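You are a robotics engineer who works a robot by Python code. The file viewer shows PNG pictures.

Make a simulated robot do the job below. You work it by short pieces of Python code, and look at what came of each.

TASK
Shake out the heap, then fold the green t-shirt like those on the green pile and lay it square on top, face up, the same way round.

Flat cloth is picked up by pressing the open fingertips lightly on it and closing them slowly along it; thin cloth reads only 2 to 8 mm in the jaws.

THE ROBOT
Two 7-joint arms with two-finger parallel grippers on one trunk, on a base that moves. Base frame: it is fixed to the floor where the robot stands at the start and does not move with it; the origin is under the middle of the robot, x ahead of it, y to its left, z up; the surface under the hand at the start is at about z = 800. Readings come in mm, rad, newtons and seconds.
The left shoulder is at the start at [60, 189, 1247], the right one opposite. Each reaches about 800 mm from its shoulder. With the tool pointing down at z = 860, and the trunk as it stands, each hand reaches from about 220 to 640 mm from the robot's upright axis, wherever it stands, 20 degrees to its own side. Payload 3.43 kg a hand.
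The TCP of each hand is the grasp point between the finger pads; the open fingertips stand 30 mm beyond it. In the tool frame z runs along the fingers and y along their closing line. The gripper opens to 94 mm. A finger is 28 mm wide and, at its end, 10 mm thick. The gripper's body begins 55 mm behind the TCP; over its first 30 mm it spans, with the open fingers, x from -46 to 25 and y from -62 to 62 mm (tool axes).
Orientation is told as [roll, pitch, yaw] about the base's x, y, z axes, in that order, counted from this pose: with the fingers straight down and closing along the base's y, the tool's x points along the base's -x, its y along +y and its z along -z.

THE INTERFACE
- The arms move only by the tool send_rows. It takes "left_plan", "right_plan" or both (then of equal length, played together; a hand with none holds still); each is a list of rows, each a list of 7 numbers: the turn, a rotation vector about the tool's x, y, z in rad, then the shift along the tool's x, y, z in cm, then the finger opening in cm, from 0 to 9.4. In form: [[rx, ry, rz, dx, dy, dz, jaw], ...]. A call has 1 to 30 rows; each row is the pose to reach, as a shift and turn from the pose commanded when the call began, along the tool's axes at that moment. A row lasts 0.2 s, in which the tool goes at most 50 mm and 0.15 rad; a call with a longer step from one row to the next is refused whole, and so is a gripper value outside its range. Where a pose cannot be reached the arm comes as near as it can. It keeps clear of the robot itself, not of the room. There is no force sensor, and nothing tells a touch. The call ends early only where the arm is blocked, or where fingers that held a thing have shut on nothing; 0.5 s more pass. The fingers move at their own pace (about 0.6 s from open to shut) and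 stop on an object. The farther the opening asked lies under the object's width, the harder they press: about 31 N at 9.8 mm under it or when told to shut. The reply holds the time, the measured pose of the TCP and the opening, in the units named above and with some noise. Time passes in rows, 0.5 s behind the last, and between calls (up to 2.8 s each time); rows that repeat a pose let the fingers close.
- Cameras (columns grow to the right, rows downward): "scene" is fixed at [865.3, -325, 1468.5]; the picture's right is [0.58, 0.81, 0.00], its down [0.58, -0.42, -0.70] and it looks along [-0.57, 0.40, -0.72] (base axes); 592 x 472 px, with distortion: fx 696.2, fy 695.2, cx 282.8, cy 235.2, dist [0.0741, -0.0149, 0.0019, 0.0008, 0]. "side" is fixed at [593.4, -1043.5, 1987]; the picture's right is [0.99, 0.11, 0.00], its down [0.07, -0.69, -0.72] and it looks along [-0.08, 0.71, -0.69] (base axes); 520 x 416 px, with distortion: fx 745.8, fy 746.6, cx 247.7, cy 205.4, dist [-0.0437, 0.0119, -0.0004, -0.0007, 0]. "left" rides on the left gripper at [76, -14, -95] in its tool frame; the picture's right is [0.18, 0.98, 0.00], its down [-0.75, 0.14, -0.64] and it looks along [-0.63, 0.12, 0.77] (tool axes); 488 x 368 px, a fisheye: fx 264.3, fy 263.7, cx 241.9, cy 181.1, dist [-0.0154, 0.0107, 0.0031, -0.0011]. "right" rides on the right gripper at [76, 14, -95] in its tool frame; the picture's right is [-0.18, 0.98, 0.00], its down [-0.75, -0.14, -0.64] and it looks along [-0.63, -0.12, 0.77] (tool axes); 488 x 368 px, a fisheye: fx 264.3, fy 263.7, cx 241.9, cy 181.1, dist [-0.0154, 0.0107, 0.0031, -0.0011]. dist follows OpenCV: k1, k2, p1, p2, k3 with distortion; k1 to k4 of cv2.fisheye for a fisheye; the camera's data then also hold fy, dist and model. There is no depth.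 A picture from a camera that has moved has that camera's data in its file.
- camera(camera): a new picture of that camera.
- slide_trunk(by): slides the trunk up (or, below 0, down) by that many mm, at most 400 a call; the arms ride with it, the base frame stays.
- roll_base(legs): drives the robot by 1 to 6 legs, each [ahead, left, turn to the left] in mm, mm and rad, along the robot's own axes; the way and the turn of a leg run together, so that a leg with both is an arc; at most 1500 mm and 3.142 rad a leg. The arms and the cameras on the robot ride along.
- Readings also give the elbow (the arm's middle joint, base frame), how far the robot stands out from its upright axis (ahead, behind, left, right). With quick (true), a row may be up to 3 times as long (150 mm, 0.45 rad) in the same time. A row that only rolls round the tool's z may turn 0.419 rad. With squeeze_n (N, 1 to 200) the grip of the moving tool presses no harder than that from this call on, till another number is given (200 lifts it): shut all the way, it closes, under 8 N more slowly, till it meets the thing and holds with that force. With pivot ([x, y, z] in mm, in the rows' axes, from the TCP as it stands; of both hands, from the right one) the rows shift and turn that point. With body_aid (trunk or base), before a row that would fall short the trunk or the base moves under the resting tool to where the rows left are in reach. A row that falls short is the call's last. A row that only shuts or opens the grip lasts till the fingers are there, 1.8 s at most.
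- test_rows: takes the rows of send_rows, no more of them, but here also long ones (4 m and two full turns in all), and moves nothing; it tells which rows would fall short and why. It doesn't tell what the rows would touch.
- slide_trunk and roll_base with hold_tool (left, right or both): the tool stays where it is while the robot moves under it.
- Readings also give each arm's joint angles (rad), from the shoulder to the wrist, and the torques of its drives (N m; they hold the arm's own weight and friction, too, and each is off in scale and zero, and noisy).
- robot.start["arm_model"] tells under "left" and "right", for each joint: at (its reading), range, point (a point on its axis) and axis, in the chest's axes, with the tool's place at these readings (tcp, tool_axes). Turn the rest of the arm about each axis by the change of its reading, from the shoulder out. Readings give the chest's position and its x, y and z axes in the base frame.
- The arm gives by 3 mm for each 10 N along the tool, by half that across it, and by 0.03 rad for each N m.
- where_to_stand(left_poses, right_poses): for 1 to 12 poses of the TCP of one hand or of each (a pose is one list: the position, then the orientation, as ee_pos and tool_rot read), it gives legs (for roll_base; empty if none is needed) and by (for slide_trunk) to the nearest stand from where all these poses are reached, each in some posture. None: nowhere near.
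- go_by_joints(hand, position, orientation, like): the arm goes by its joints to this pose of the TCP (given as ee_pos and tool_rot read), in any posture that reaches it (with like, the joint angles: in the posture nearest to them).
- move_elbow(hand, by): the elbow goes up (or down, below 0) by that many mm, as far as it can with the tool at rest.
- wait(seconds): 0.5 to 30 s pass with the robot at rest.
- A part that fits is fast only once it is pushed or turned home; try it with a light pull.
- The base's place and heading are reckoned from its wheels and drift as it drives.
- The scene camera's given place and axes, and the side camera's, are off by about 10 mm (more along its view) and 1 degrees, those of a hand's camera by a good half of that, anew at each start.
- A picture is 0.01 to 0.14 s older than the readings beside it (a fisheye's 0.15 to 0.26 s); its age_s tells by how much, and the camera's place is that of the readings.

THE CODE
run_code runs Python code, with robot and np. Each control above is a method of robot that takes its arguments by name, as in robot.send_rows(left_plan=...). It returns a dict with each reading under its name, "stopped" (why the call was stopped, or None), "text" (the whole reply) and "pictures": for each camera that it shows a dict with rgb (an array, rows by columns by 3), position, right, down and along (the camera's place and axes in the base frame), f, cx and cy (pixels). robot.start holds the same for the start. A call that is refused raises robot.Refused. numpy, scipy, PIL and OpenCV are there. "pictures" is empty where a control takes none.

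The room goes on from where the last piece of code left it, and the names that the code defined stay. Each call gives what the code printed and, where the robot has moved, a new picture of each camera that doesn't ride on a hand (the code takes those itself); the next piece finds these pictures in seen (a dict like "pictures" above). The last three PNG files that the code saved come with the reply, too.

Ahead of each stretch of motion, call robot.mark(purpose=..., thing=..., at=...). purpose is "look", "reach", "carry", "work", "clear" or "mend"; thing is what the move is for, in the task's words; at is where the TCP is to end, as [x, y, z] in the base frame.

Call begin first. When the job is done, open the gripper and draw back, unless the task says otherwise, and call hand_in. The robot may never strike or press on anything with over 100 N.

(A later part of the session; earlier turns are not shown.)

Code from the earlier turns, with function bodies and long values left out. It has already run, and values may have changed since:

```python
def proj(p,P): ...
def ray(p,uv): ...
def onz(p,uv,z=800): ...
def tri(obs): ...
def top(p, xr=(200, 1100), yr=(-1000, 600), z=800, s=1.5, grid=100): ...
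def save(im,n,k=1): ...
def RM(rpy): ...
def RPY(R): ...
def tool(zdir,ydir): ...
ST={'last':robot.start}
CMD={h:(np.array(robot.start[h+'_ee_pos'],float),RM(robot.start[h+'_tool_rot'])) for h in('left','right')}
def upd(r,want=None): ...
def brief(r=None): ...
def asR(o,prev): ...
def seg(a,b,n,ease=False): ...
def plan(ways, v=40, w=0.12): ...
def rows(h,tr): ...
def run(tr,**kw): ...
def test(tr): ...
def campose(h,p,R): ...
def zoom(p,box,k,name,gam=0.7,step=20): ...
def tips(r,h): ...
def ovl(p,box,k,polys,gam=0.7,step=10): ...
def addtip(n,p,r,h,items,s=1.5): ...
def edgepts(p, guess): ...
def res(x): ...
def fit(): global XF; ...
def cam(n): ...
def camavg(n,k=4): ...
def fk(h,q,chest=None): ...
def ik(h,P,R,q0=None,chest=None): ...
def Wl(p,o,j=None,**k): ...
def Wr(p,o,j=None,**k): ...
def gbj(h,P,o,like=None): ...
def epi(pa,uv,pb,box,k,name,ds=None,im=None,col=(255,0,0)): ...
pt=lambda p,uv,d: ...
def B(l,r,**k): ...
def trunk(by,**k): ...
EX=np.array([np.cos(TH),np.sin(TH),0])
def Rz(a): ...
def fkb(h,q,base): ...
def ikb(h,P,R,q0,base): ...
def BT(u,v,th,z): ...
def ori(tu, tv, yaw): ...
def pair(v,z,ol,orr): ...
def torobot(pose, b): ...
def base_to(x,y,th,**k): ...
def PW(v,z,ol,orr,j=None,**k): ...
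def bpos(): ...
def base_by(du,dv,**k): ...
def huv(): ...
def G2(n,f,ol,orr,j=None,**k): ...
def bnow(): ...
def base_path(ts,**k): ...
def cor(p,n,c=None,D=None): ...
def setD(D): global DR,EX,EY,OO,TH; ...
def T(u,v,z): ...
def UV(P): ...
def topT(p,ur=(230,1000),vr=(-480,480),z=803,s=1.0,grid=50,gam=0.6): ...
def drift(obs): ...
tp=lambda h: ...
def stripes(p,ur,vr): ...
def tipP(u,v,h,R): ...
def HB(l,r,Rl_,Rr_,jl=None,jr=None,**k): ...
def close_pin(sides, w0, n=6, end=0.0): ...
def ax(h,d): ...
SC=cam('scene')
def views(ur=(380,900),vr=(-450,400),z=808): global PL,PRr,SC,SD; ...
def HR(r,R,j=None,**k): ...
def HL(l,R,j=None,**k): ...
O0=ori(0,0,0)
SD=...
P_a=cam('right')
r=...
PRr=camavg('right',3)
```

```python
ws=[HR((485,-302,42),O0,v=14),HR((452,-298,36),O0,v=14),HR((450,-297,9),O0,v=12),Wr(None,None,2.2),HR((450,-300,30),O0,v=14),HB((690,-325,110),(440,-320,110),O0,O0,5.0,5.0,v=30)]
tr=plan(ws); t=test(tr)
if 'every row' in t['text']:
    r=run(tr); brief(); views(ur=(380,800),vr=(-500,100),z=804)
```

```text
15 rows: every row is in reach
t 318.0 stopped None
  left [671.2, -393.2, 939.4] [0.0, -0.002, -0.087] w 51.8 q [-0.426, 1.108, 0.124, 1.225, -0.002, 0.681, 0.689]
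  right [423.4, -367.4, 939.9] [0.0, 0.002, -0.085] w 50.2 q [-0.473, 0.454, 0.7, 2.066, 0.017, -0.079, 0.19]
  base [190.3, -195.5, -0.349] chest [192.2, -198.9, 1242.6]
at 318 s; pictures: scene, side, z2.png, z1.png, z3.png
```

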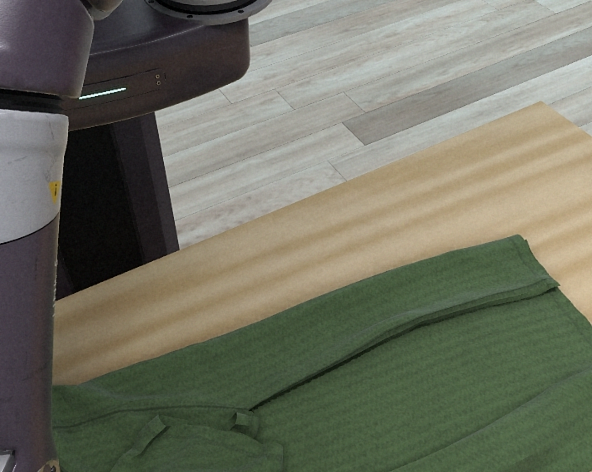

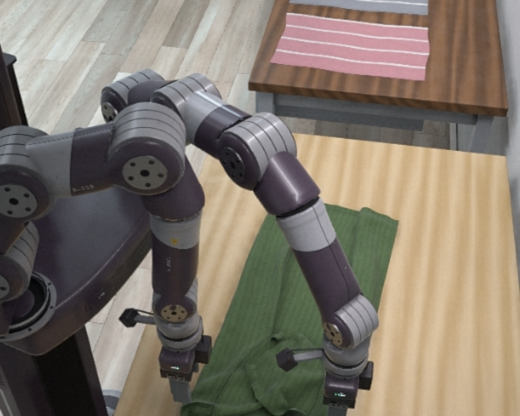

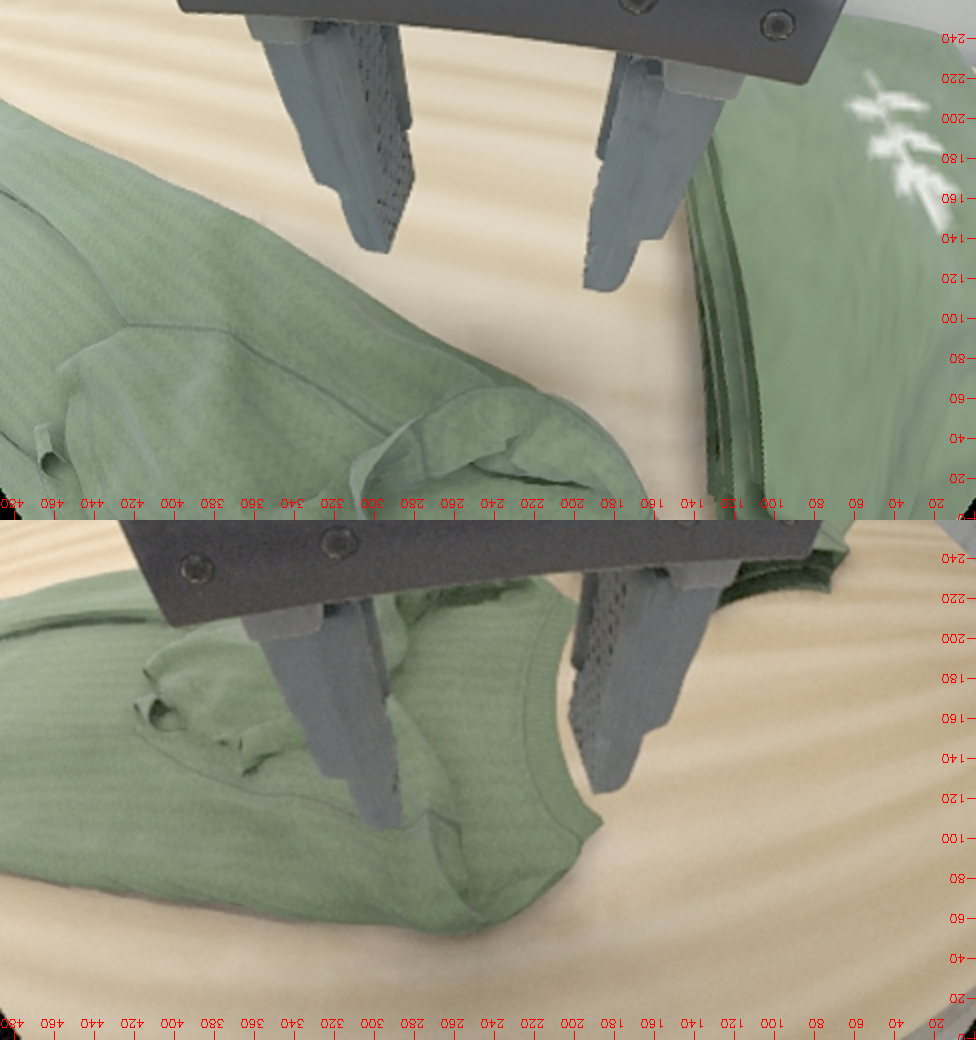

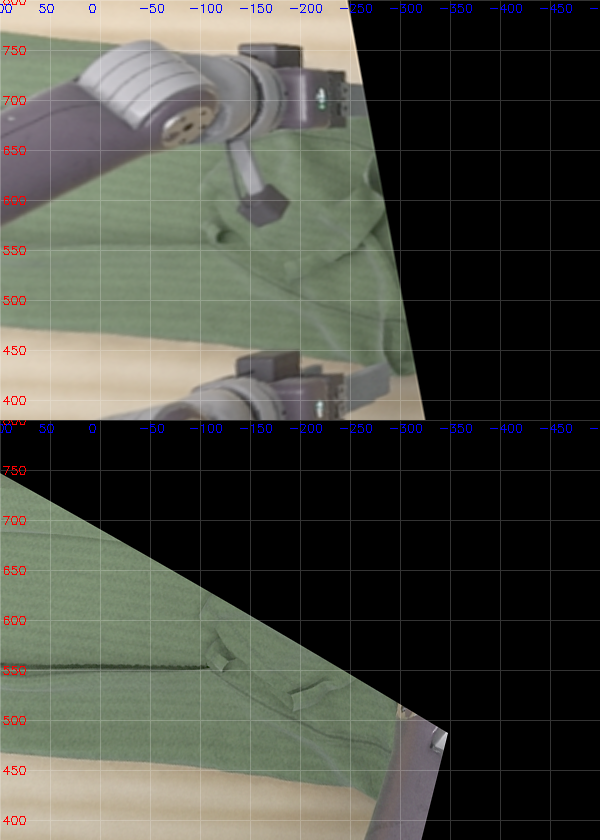

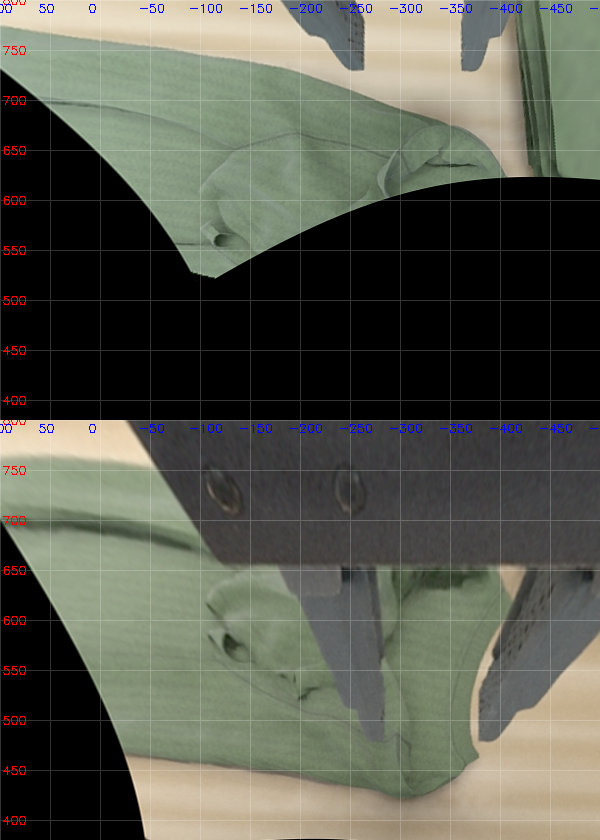

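```python
Ol3=ori(0,0,-np.pi/2-0.08)
ws=[HL((722,10,50),Ol3,3.8,v=40,w=0.14),HL((722,10,12),Ol3,v=14),HL((722,10,4.5),Ol3,v=4)]
tr=plan(ws); t=test(tr)
if 'every row' in t['text']:
    robot.mark(purpose='work',thing='draw the far flap of the green t-shirt in',at=list(map(float,tipP(722,10,4,Ol3))))
    r=run(tr); brief()
    PL=camavg('left',2); save(np.rot90(zoom(PL,(90,0,400,240),3,None,0.5,10),2).copy(),'z1')
```

```text
17 rows: every row is in reach
t 321.7 stopped None
  left [731.7, -61.8, 836.9] [0.002, -0.002, -1.737] w 38.0 q [0.302, 1.136, 0.339, 1.361, 0.009, 0.304, -1.696]
  right [423.2, -366.6, 940.4] [-0.002, 0.002, -0.084] w 50.2 q [-0.473, 0.454, 0.7, 2.066, 0.017, -0.079, 0.19]
  base [190.3, -195.5, -0.349] chest [191.9, -198.0, 1242.8]
at 322 s; pictures: scene, side, z1.png
```

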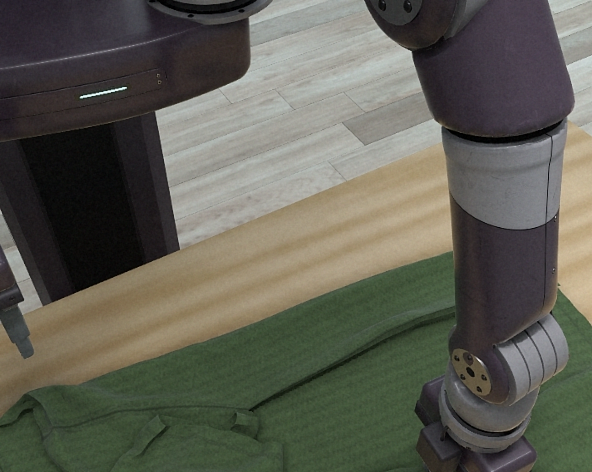

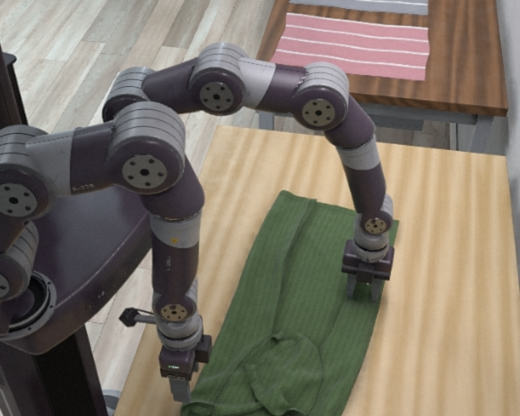

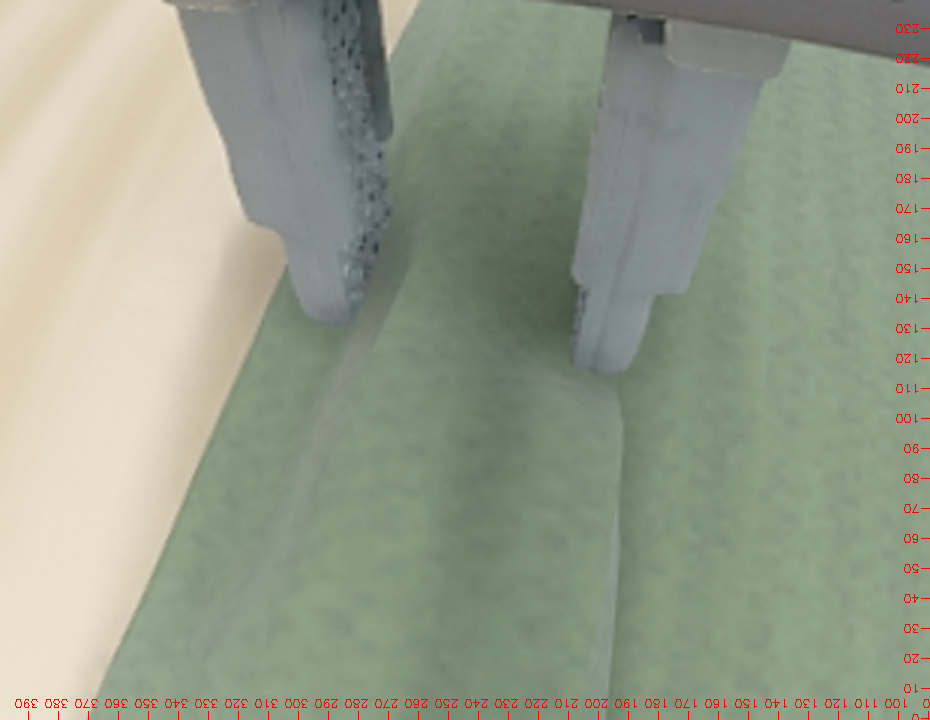

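```python
print(huv())
```

```text
L [722.  10. 816.] R [ 440. -320.  921.] base [ 193.84 -166.8    -0.27] w 38.0 50.2
None
at 322 s; pictures: none, as the robot has not moved
```

```python
robot.mark(purpose='work',thing='green t-shirt far side flap',at=[float(x) for x in tipP(712,10,22,Ol3)])
r=run(close_pin({'left':ax('left',-EX)},dict(left=3.8))); huv()
u0=UV(CMD['left'][0])
r=run(plan([HL((u0[0]-4,10,22),Ol3,0,v=10)])); huv(); brief()
views()
```

```text
L [708.  11. 816.] R [ 440. -320.  921.] base [ 193.84 -166.8    -0.27] w 8.2 50.2
L [704.  10. 833.] R [ 440. -320.  921.] base [ 193.84 -166.8    -0.27] w 7.9 50.2
t 325.6 stopped None
  left [713.6, -60.6, 850.9] [0.004, -0.003, -1.731] w 7.9 q [0.304, 1.045, 0.382, 1.463, 0.014, 0.246, -1.698]
  right [423.7, -366.4, 940.3] [-0.002, 0.002, -0.086] w 50.2 q [-0.473, 0.454, 0.7, 2.068, 0.017, -0.077, 0.19]
  base [190.3, -195.5, -0.349] chest [192.7, -197.7, 1242.4]
at 326 s; pictures: scene, side, z2.png, z1.png, z3.png
```

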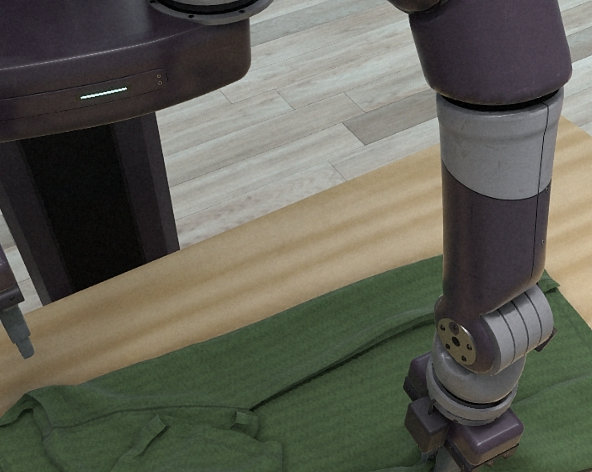

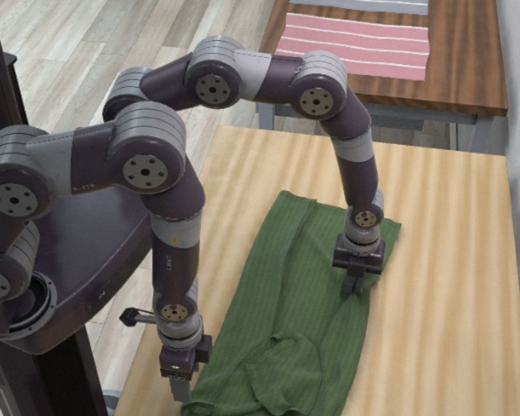

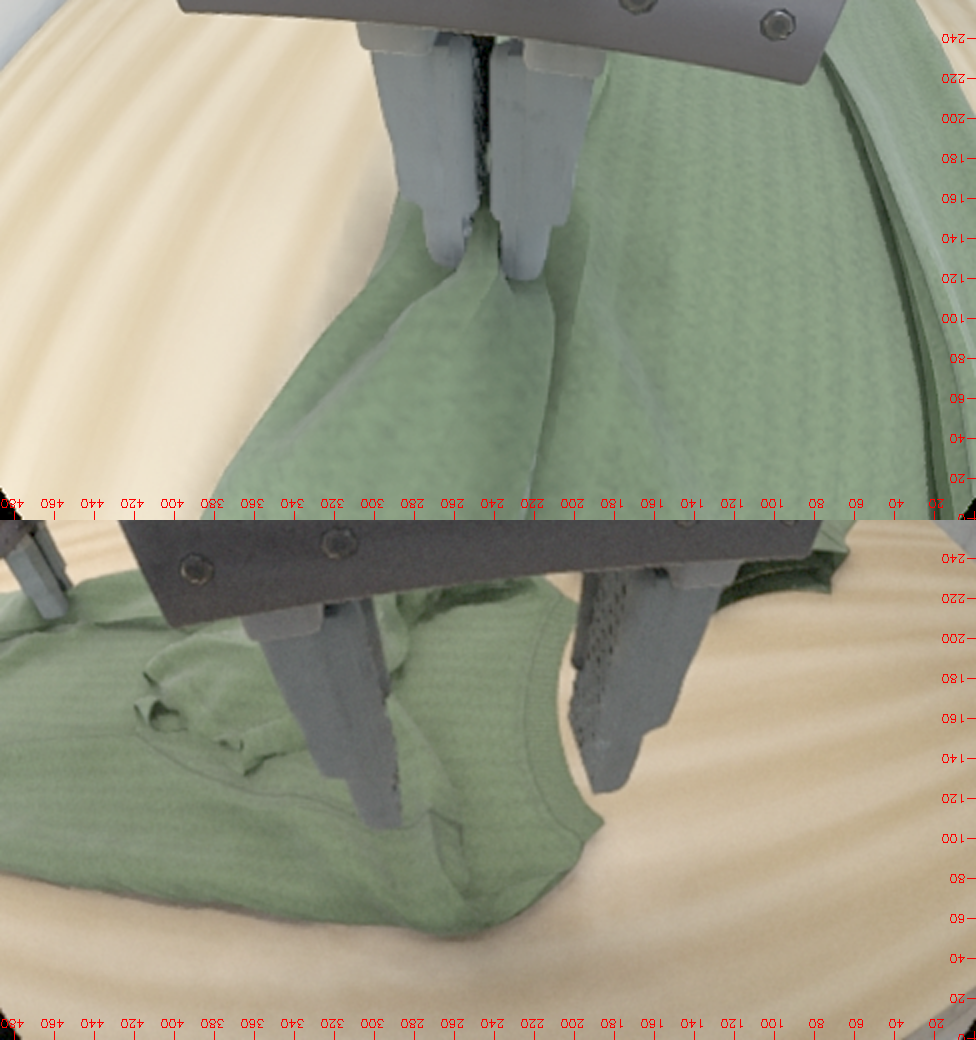

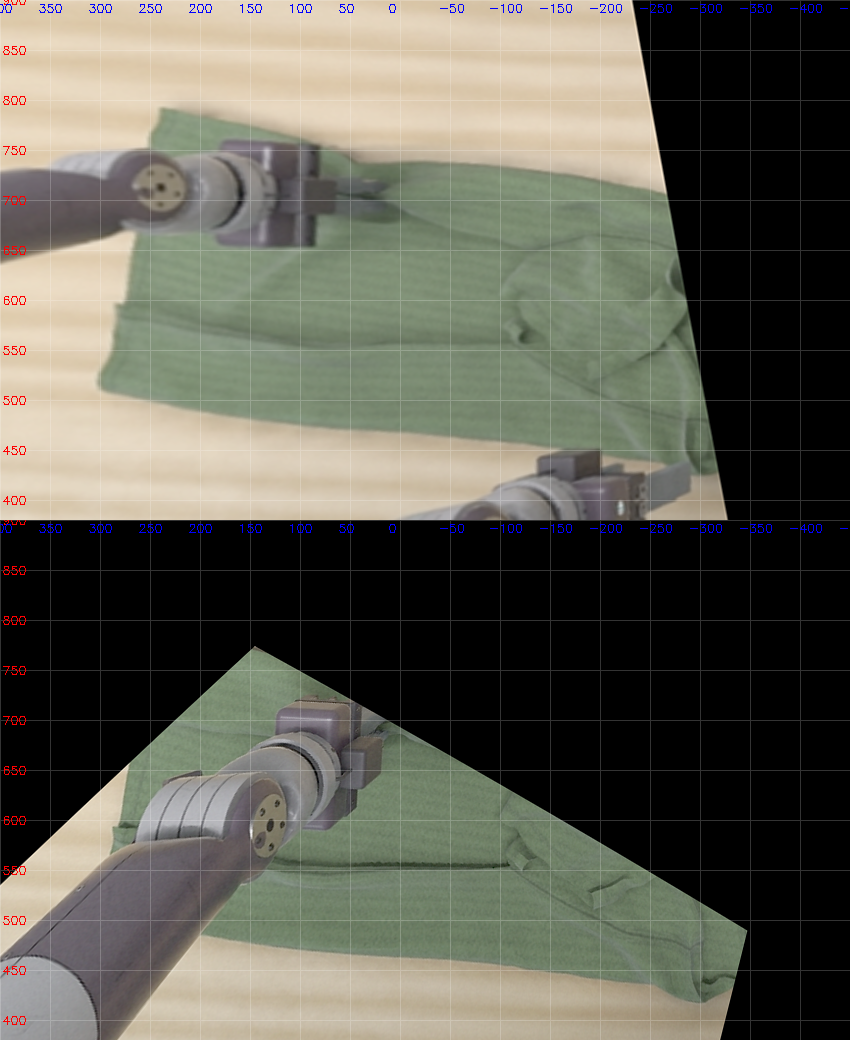

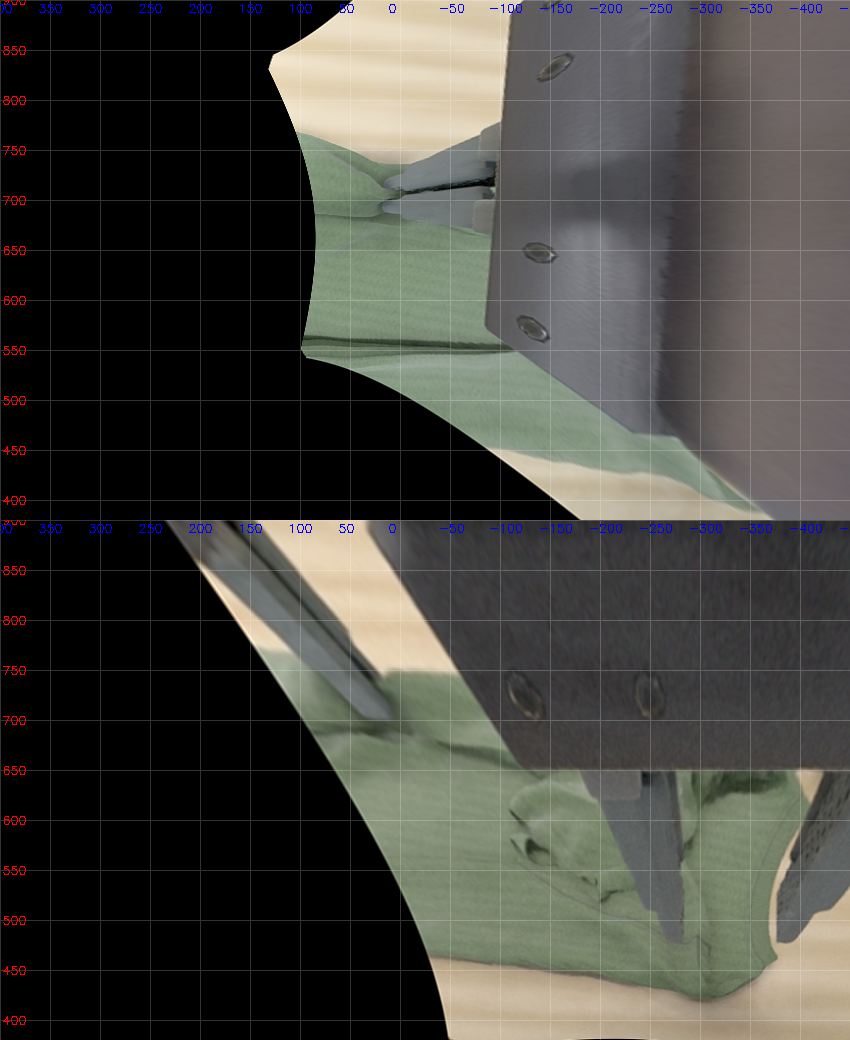

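```python
robot.mark(purpose='work',thing='green t-shirt far side flap',at=[float(x) for x in tipP(682,12,10,Ol3)])
r=run(plan([HL((690,11,20),Ol3,0,v=8),HL((682,12,11),Ol3,0,v=8)])); huv()
views()
```

```text
L [682.  12. 822.] R [ 440. -320.  921.] base [ 193.84 -166.8    -0.27] w 7.9 50.2
at 327 s; pictures: scene, side, z2.png, z1.png, z3.png
```

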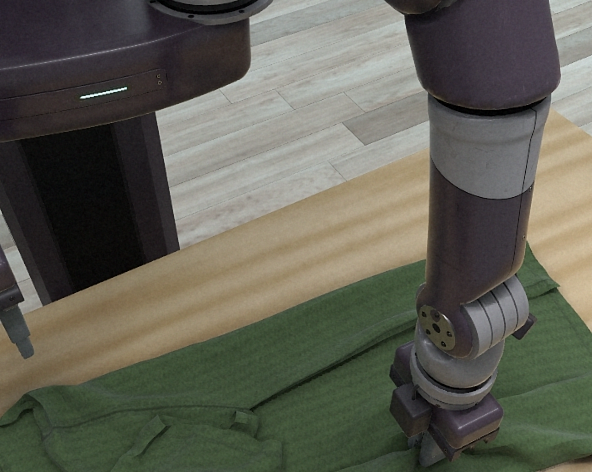

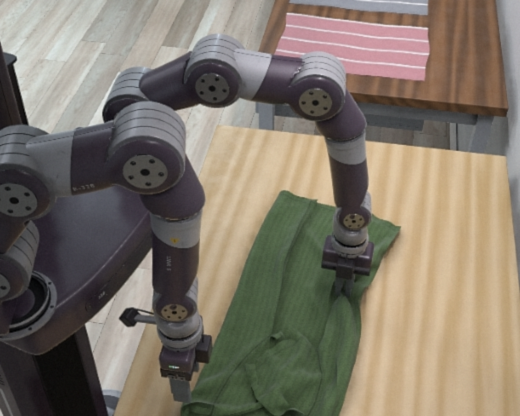

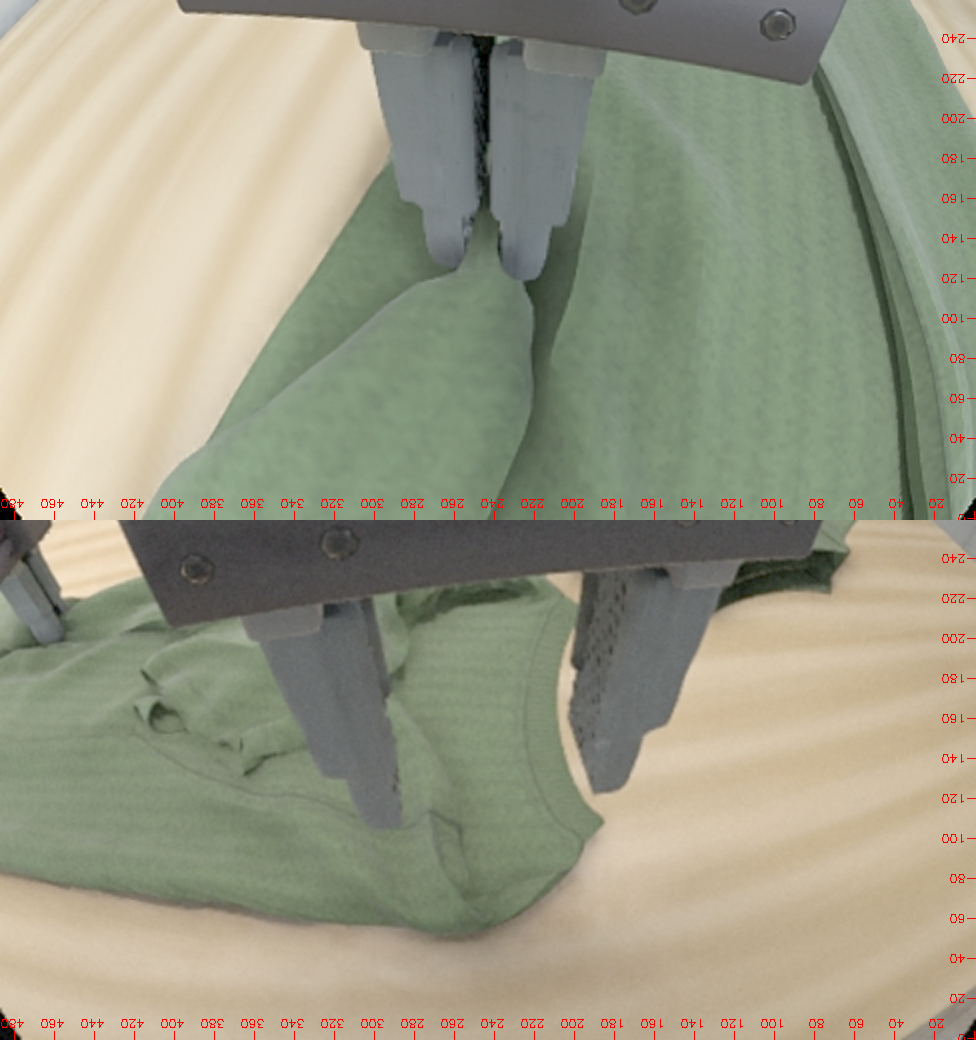

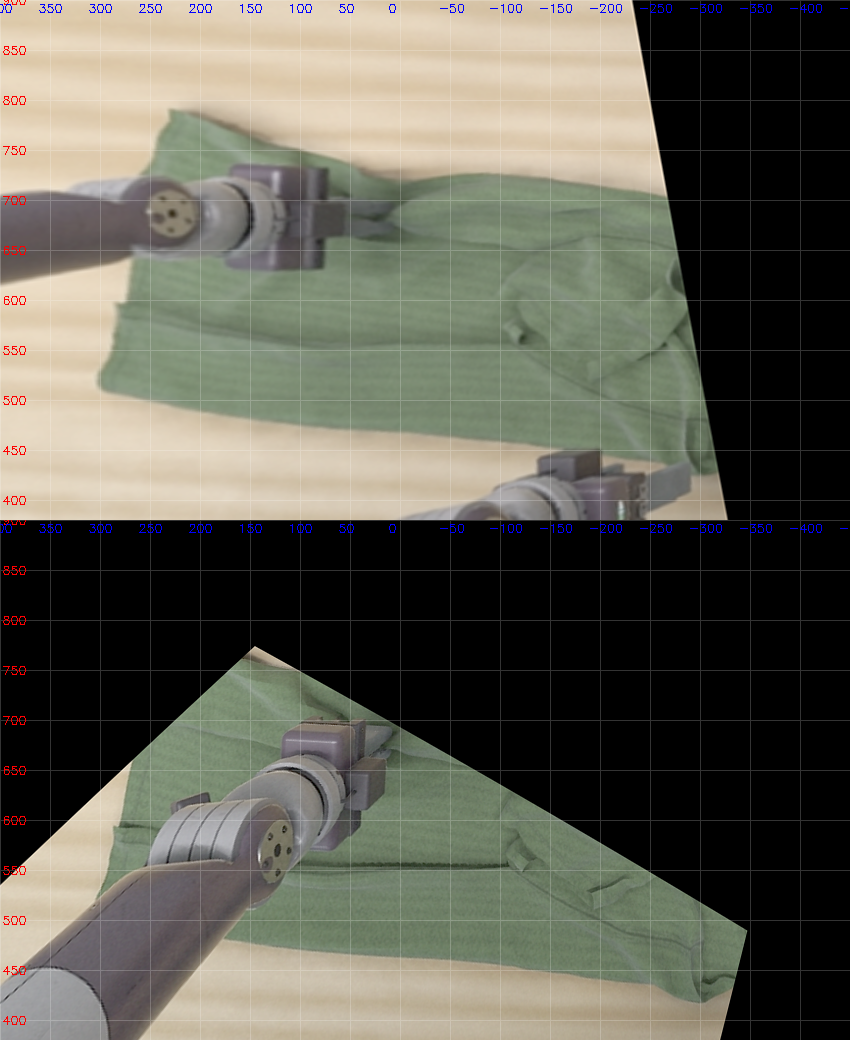

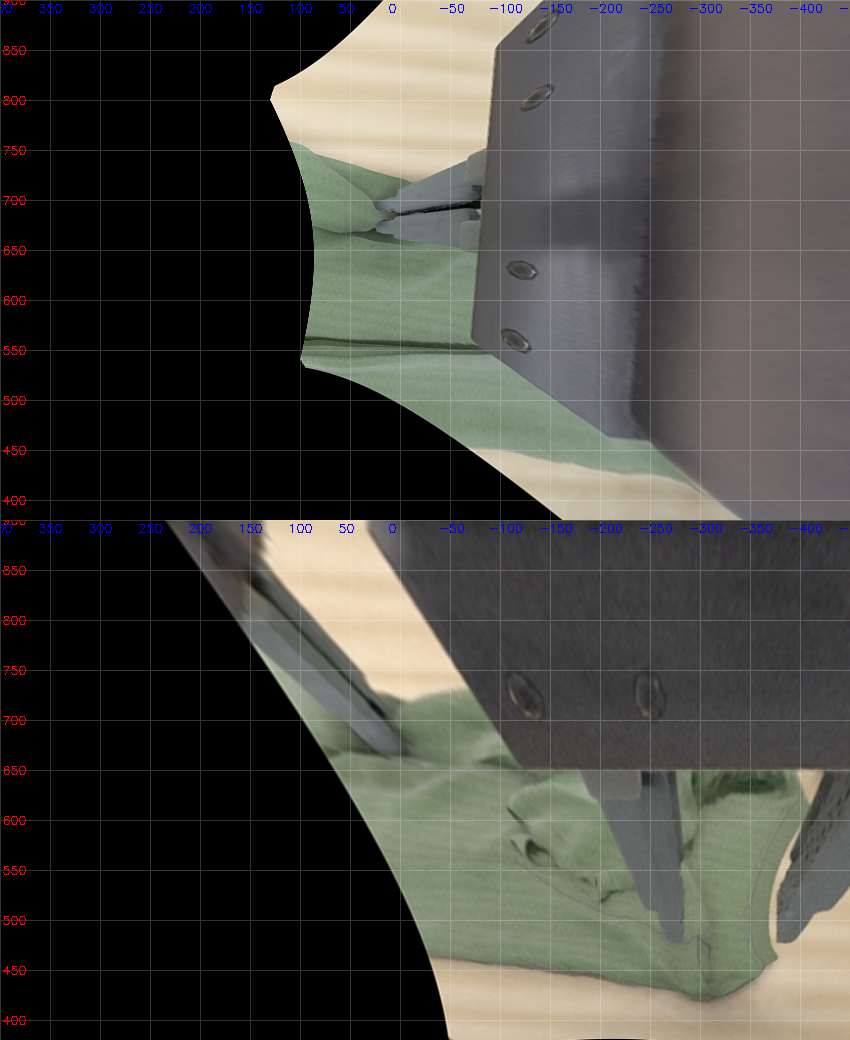

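```python
save(zoom(SC,(330,300,592,472),4,None,0.5),'a')
save(zoom(SD,(250,170,430,400),5,None,0.6),'b')
save(np.rot90(zoom(PRr,(340,130,488,260),7,None,0.6),2).copy(),'c')
```

```text
at 327 s; pictures: a.png, b.png, c.png
```

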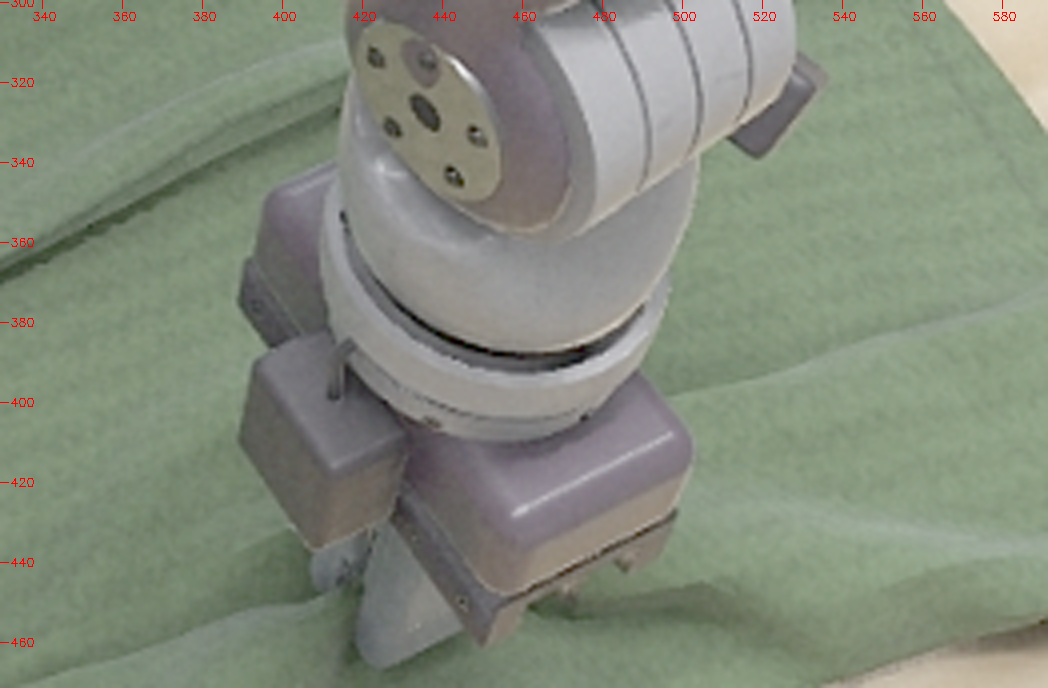

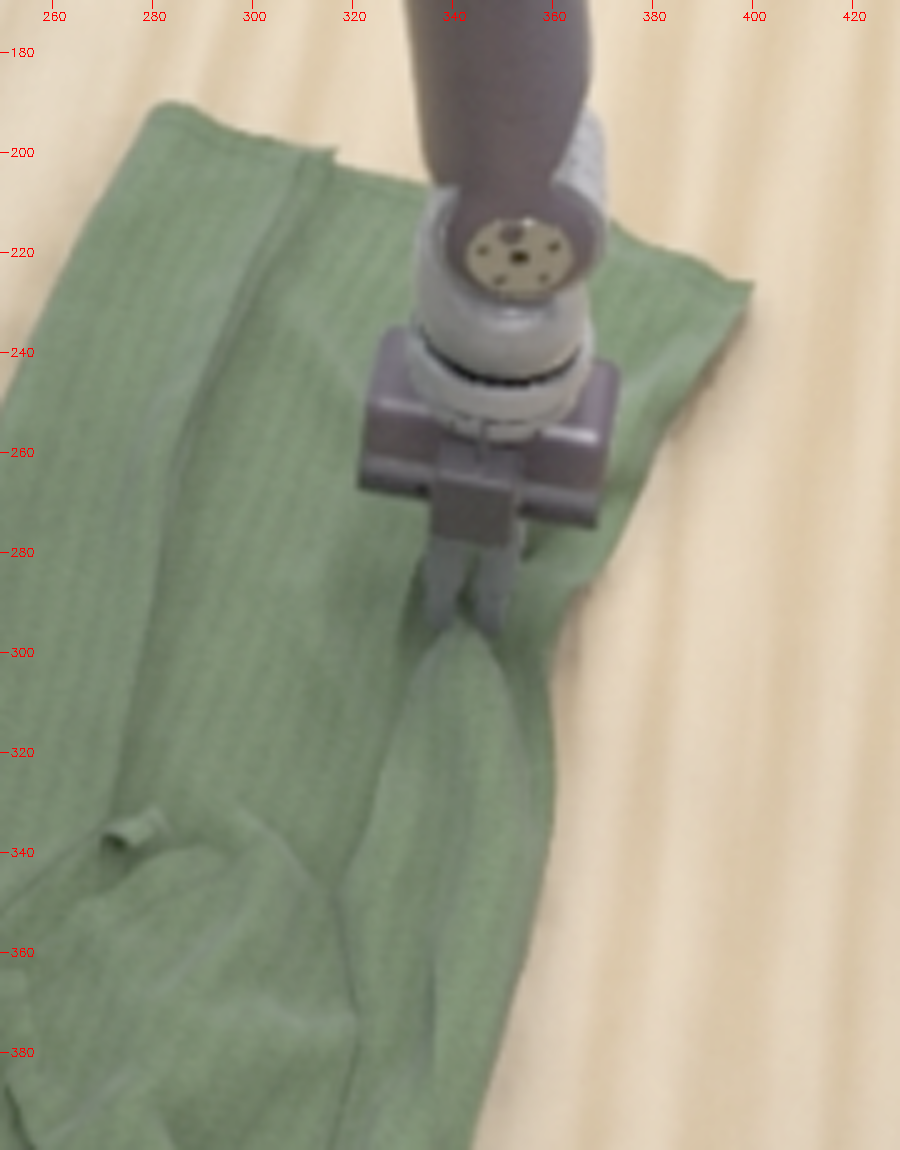

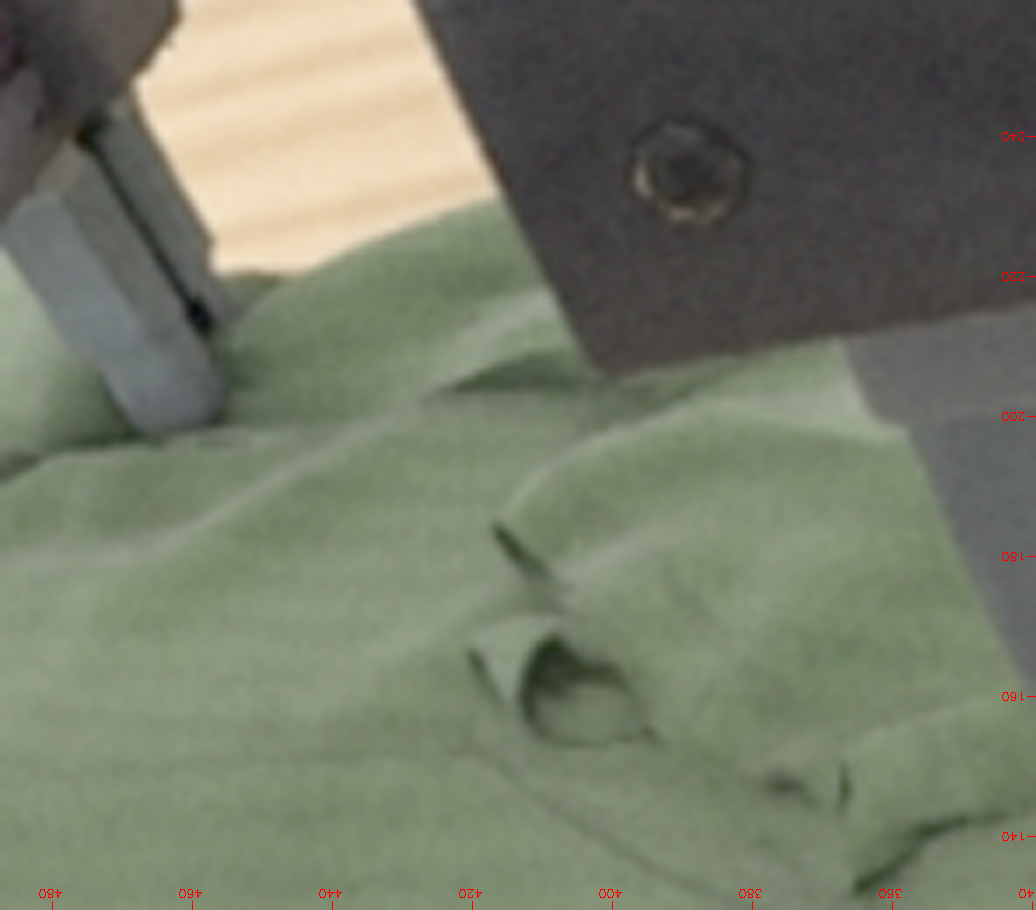

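```python
robot.mark(purpose='clear',thing='green t-shirt far side flap',at=[float(x) for x in tipP(690,0,90,Ol3)])
r=run(plan([HL((689,12,11),Ol3,0,v=6),HL((690,12,11),Ol3,2.8,n=3),HL((690,12,35),Ol3,3.2,v=12),HL((680,-10,120),Ol3,5,v=35)])); huv()
views()
```

```text
L [680. -10. 931.] R [ 440. -320.  921.] base [ 193.84 -166.8    -0.27] w 49.9 50.2
at 330 s; pictures: scene, side, z2.png, z1.png, z3.png
```

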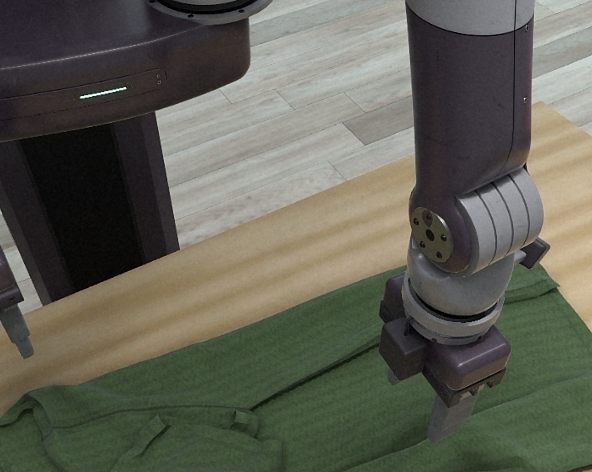

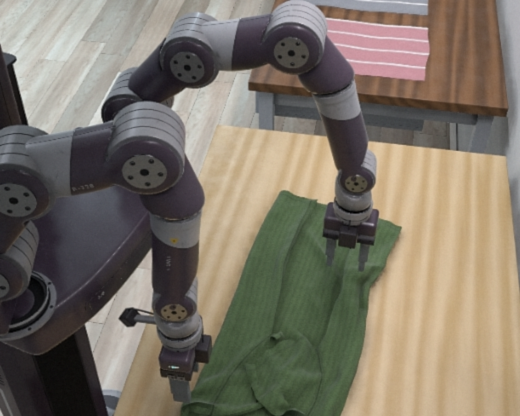

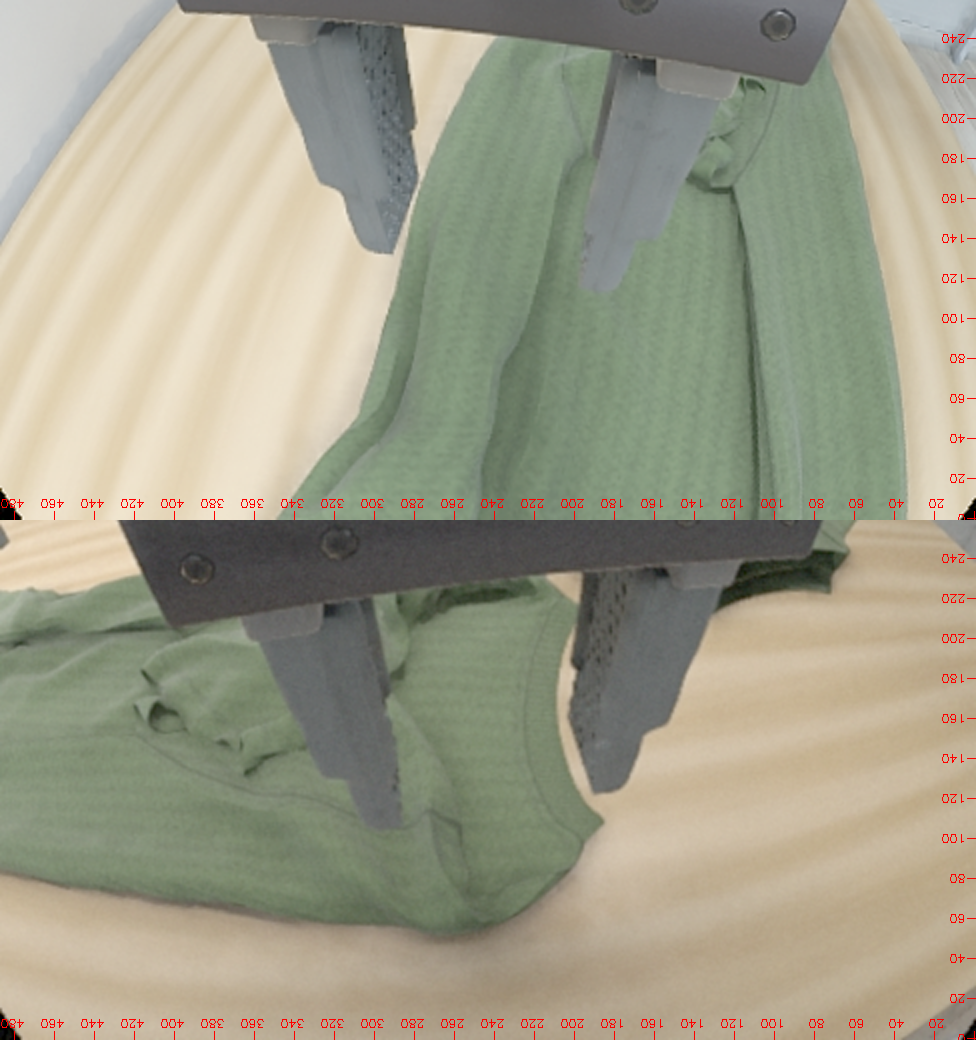

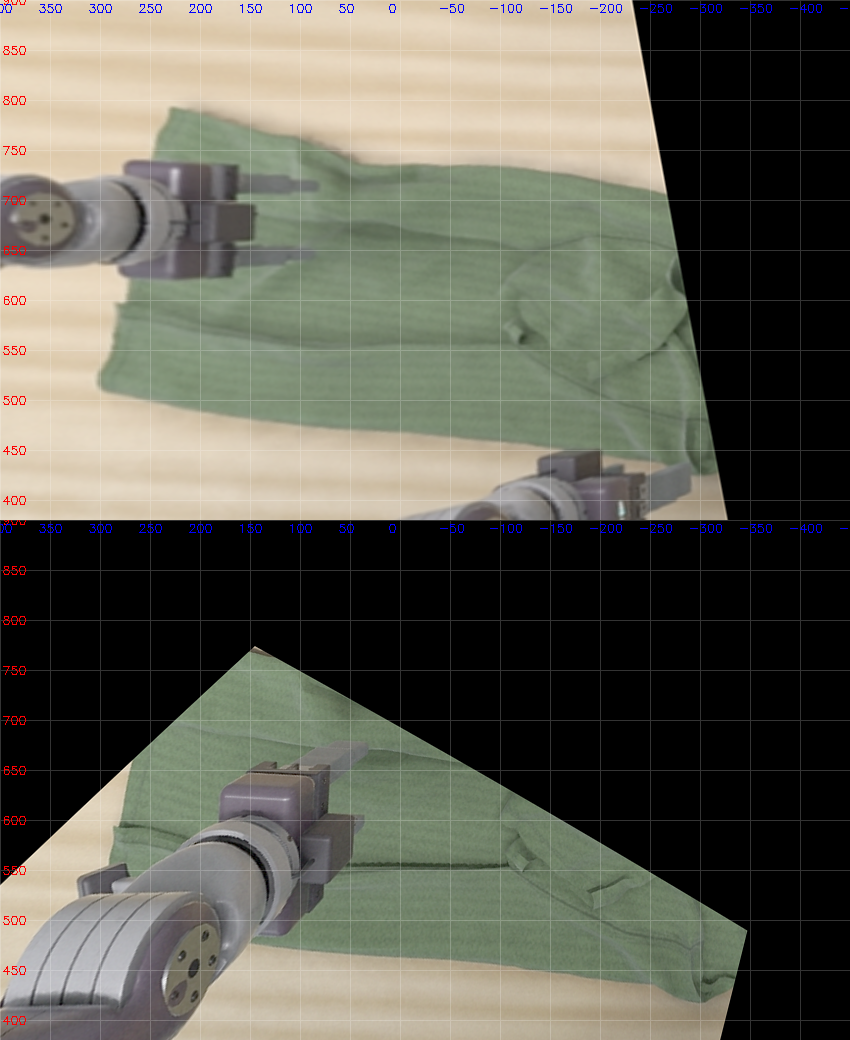

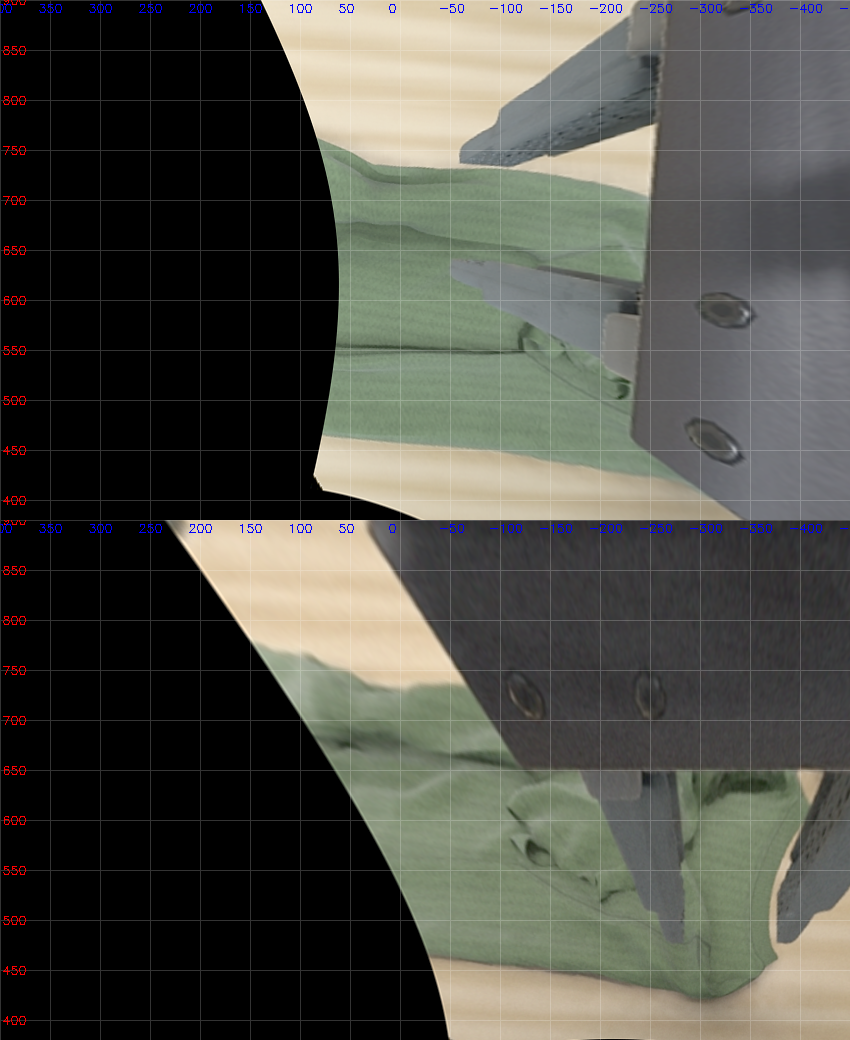

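```python
r=ST['last']; print({k:v for k,v in r.items() if k not in('pictures','text')})
def segd(a,b,c,d):
    s=np.linspace(0,1,15)[:,None]; A=a+(b-a)*s; C=c+(d-c)*s
    return np.linalg.norm(A[:,None]-C[None],axis=2).min()
def armd(ql,qr,base):
    pl,_,A=fkb('left',ql,base); pr,_,C=fkb('right',qr,base)
    A=[A[1],A[3],A[5],pl]; C=[C[1],C[3],C[5],pr]
    return np.array([[segd(A[i],A[i+1],C[j],C[j+1]) for j in range(3)] for i in range(3)]).round()
ql0=r['left_joint angles']; qr0=r['right_joint angles']
for bs in [(160,170,-15),(200,150,-15),(160,185,-5)]:
  for tl,tr_ in [(0,0),(0.15,0.3),(0.2,0.45)]:
    b=BT(bs[0],bs[1],np.radians(bs[2]),bnow()[3])
    Rl=ori(tl,0,-0.22); Rr=ori(tr_,0,-0.22)
    a=ikb('left',tipP(751,235,0,Rl),Rl,[0.3,1.0,0.0,1.4,0,0.25,0],b); c=ikb('right',tipP(549,285,0,Rr),Rr,qr0,b)
    print(bs,tl,tr_,a,c,armd(a[0],c[0],b).min())
```

```text
{'stopped': None, 't': 329.6, 'left_ee_pos': [688.3, -79.4, 949.3], 'left_tool_rot': [0.004, -0.005, -1.731], 'left_width': 49.9, 'left_joint angles': [0.253, 0.712, 0.4, 1.721, 0.016, 0.304, -1.649], 'left_joint torques': [-0.92, -17.91, -8.46, -1.7, 0.22, 0.04, 0.14], 'left_elbow': [571.8, -67.0, 1403.1], 'right_ee_pos': [423.5, -366.6, 940.2], 'right_tool_rot': [-0.002, 0.004, -0.086], 'right_width': 50.2, 'right_joint angles': [-0.473, 0.454, 0.698, 2.066, 0.016, -0.077, 0.19], 'right_joint torques': [0.41, -9.17, -5.97, -0.74, -0.02, -0.03, 0.0], 'right_elbow': [408.9, -368.0, 1418.1], "left joints allow a turn about the tool's z of": [1.222, -4.538], 'trunk travel left (down, up)': [-815.0, 175.0], 'robot x, y, heading': [190.3, -195.5, -0.349], 'stands out': [480.0, 260.0, 390.0, 280.0], 'chest position': [192.0, -197.8, 1242.6], 'chest axes': [[0.9392, -0.3435, -0.0013], [0.3435, 0.9392, -0.0006],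 [0.0014, 0.0001, 1.0]]}
(160, 170, -15) 0 0 (array([ 0.05,  1.46,  0.  ,  1.11, -0.  ,  0.57, -0.01]), 0.0, 0.0, 536) (array([-0.95,  1.37,  0.19,  1.  ,  0.  ,  0.58,  0.91]), 0.0, 0.0, 534) 109.0
(160, 170, -15) 0.15 0.3 (array([ 0.04,  1.35,  0.09,  1.28, -0.12,  0.28,  0.12]), 0.0, 0.0, 505) (array([-1.05,  1.38, -0.  ,  1.42,  2.09, -0.24, -1.11]), 0.1, 0.0, 491) 93.0
(160, 170, -15) 0.2 0.45 (array([ 0.03,  1.31,  0.15,  1.3 , -0.23,  0.2 ,  0.23]), 0.0, 0.0, 496) (array([-1.11,  1.33,  0.12,  1.43,  1.42, -0.33, -0.39]), 0.0, 0.0, 477) 90.0
(200, 150, -15) 0 0 (array([ 0.08,  1.32,  0.1 ,  1.33, -0.  ,  0.39, -0.04]), 0.0, 0.0, 496) (array([-1.04,  1.31,  0.24,  1.09,  0.  ,  0.51,  0.99]), 0.0, 0.0, 519) 106.0
(200, 150, -15) 0.15 0.3 (array([ 0.06,  1.21,  0.24,  1.42, -0.23,  0.13,  0.2 ]), 0.0, 0.0, 466) (array([-1.15,  1.36,  0.01,  1.48,  1.97, -0.25, -0.89]), 0.0, 0.0, 481) 84.0
(200, 150, -15) 0.2 0.45 (array([ 0.06,  1.05,  0.58,  1.22, -0.39,  0.1 ,  0.37]), 0.0, 0.0, 457) (array([-1.21,  1.3 ,  0.16,  1.45,  1.44, -0.36, -0.31]), 0.0, 0.0, 469) 81.0
(160, 185, -5) 0 0 (array([-0.17,  1.63, -0.09,  0.84,  0.  ,  0.77,  0.03]), 0.0, 0.0, 570) (array([-0.79,  1.23,  0.3 ,  1.18,  0.  ,  0.43,  0.92]), 0.0, 0.0, 498) 79.0
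(160, 185, -5) 0.15 0.3 (array([-0.18,  1.47,  0.  ,  1.08, -0.09,  0.44,  0.13]), 0.0, 0.0, 540) (array([-0.9 ,  1.31,  0.05,  1.59,  1.51, -0.22, -0.49]), 0.0, 0.0, 458) 78.0
(160, 185, -5) 0.2 0.45 (array([-0.19,  1.44,  0.04,  1.13, -0.16,  0.35,  0.2 ]), 0.0, 0.0, 530) (array([-0.97,  1.22,  0.27,  1.51,  1.14, -0.38, -0.06]), 0.0, 0.0, 445) 76.0
at 330 s; pictures: none, as the robot has not moved
```

```python
def mapb(P,R,bfrom,bto):
    Q=Rz(bto[2]-bfrom[2]); return np.array([bto[0],bto[1],0])+Q@(np.array(P)-[bfrom[0],bfrom[1],0]),Q@R
Rh=ori(0,0,-0.22)
for bs in [(160,170,-15),(160,190,-20),(140,210,-15),(160,190,-28)]:
    b=BT(bs[0],bs[1],np.radians(bs[2]),bnow()[3])
    ws=[]
    for h in (110,0):
        L=mapb(tipP(751,235,h,Rh),Rh,b,bnow()); R_=mapb(tipP(549,285,h,Rh),Rh,b,bnow())
        ws.append(B((L[0],L[1],5),(R_[0],R_[1],5)))
    print(bs,UV(L[0]).round(),UV(R_[0]).round()); t=test(plan(ws))
    a=ikb('left',tipP(751,235,0,Rh),Rh,[0.3,1.0,0.0,1.4,0,0.25,0],b); c=ikb('right',tipP(549,285,0,Rh),Rh,qr0,b); print(a,c,armd(a[0],c[0],b))
print({k:v for k,v in t.items() if k!='text'})
```

```text
(160, 170, -15) [ 785. -104.  830.] [583. -53. 830.]
15 rows: every row is in reach
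(array([ 0.05,  1.46,  0.  ,  1.11, -0.  ,  0.57, -0.01]), 0.0, 0.0, 536) (array([-0.95,  1.37,  0.19,  1.  ,  0.  ,  0.58,  0.91]), 0.0, 0.0, 534) [[131. 109. 209.]
 [194. 147. 159.]
 [401. 208. 208.]]
(160, 190, -20) [779. -73. 830.] [574. -40. 830.]
16 rows: every row is in reach
(array([ 0.12,  1.42,  0.03,  1.18, -0.  ,  0.52,  0.01]), 0.0, 0.0, 525) (array([-0.99,  1.37,  0.19,  0.99,  0.  ,  0.59,  0.86]), 0.0, 0.0, 535) [[135. 116. 214.]
 [210. 160. 165.]
 [408. 208. 206.]]
(140, 210, -15) [ 805. -144.  830.] [603. -93. 830.]
15 rows: every row is in reach
(array([-0.01,  1.58, -0.07,  0.91, -0.  ,  0.72,  0.05]), 0.0, 0.0, 563) (array([-0.86,  1.34,  0.21,  1.05,  0.  ,  0.54,  0.82]), 0.0, 0.0, 526) [[139. 105. 183.]
 [181. 120. 140.]
 [406. 209. 209.]]
(160, 190, -28) [760.   8. 830.] [552.  12. 830.]
17 rows: every row is in reach
(array([ 0.28,  1.34,  0.08,  1.3 , -0.  ,  0.42, -0.01]), 0.0, 0.0, 503) (array([-1.09,  1.47,  0.11,  0.88,  0.  ,  0.68,  0.82]), 0.0, 0.0, 554) [[137. 126. 228.]
 [247. 180. 180.]
 [415. 209. 209.]]
{'stopped': None, 'every row is in reach': '', 'pictures': {}}
at 330 s; pictures: scene, side
```

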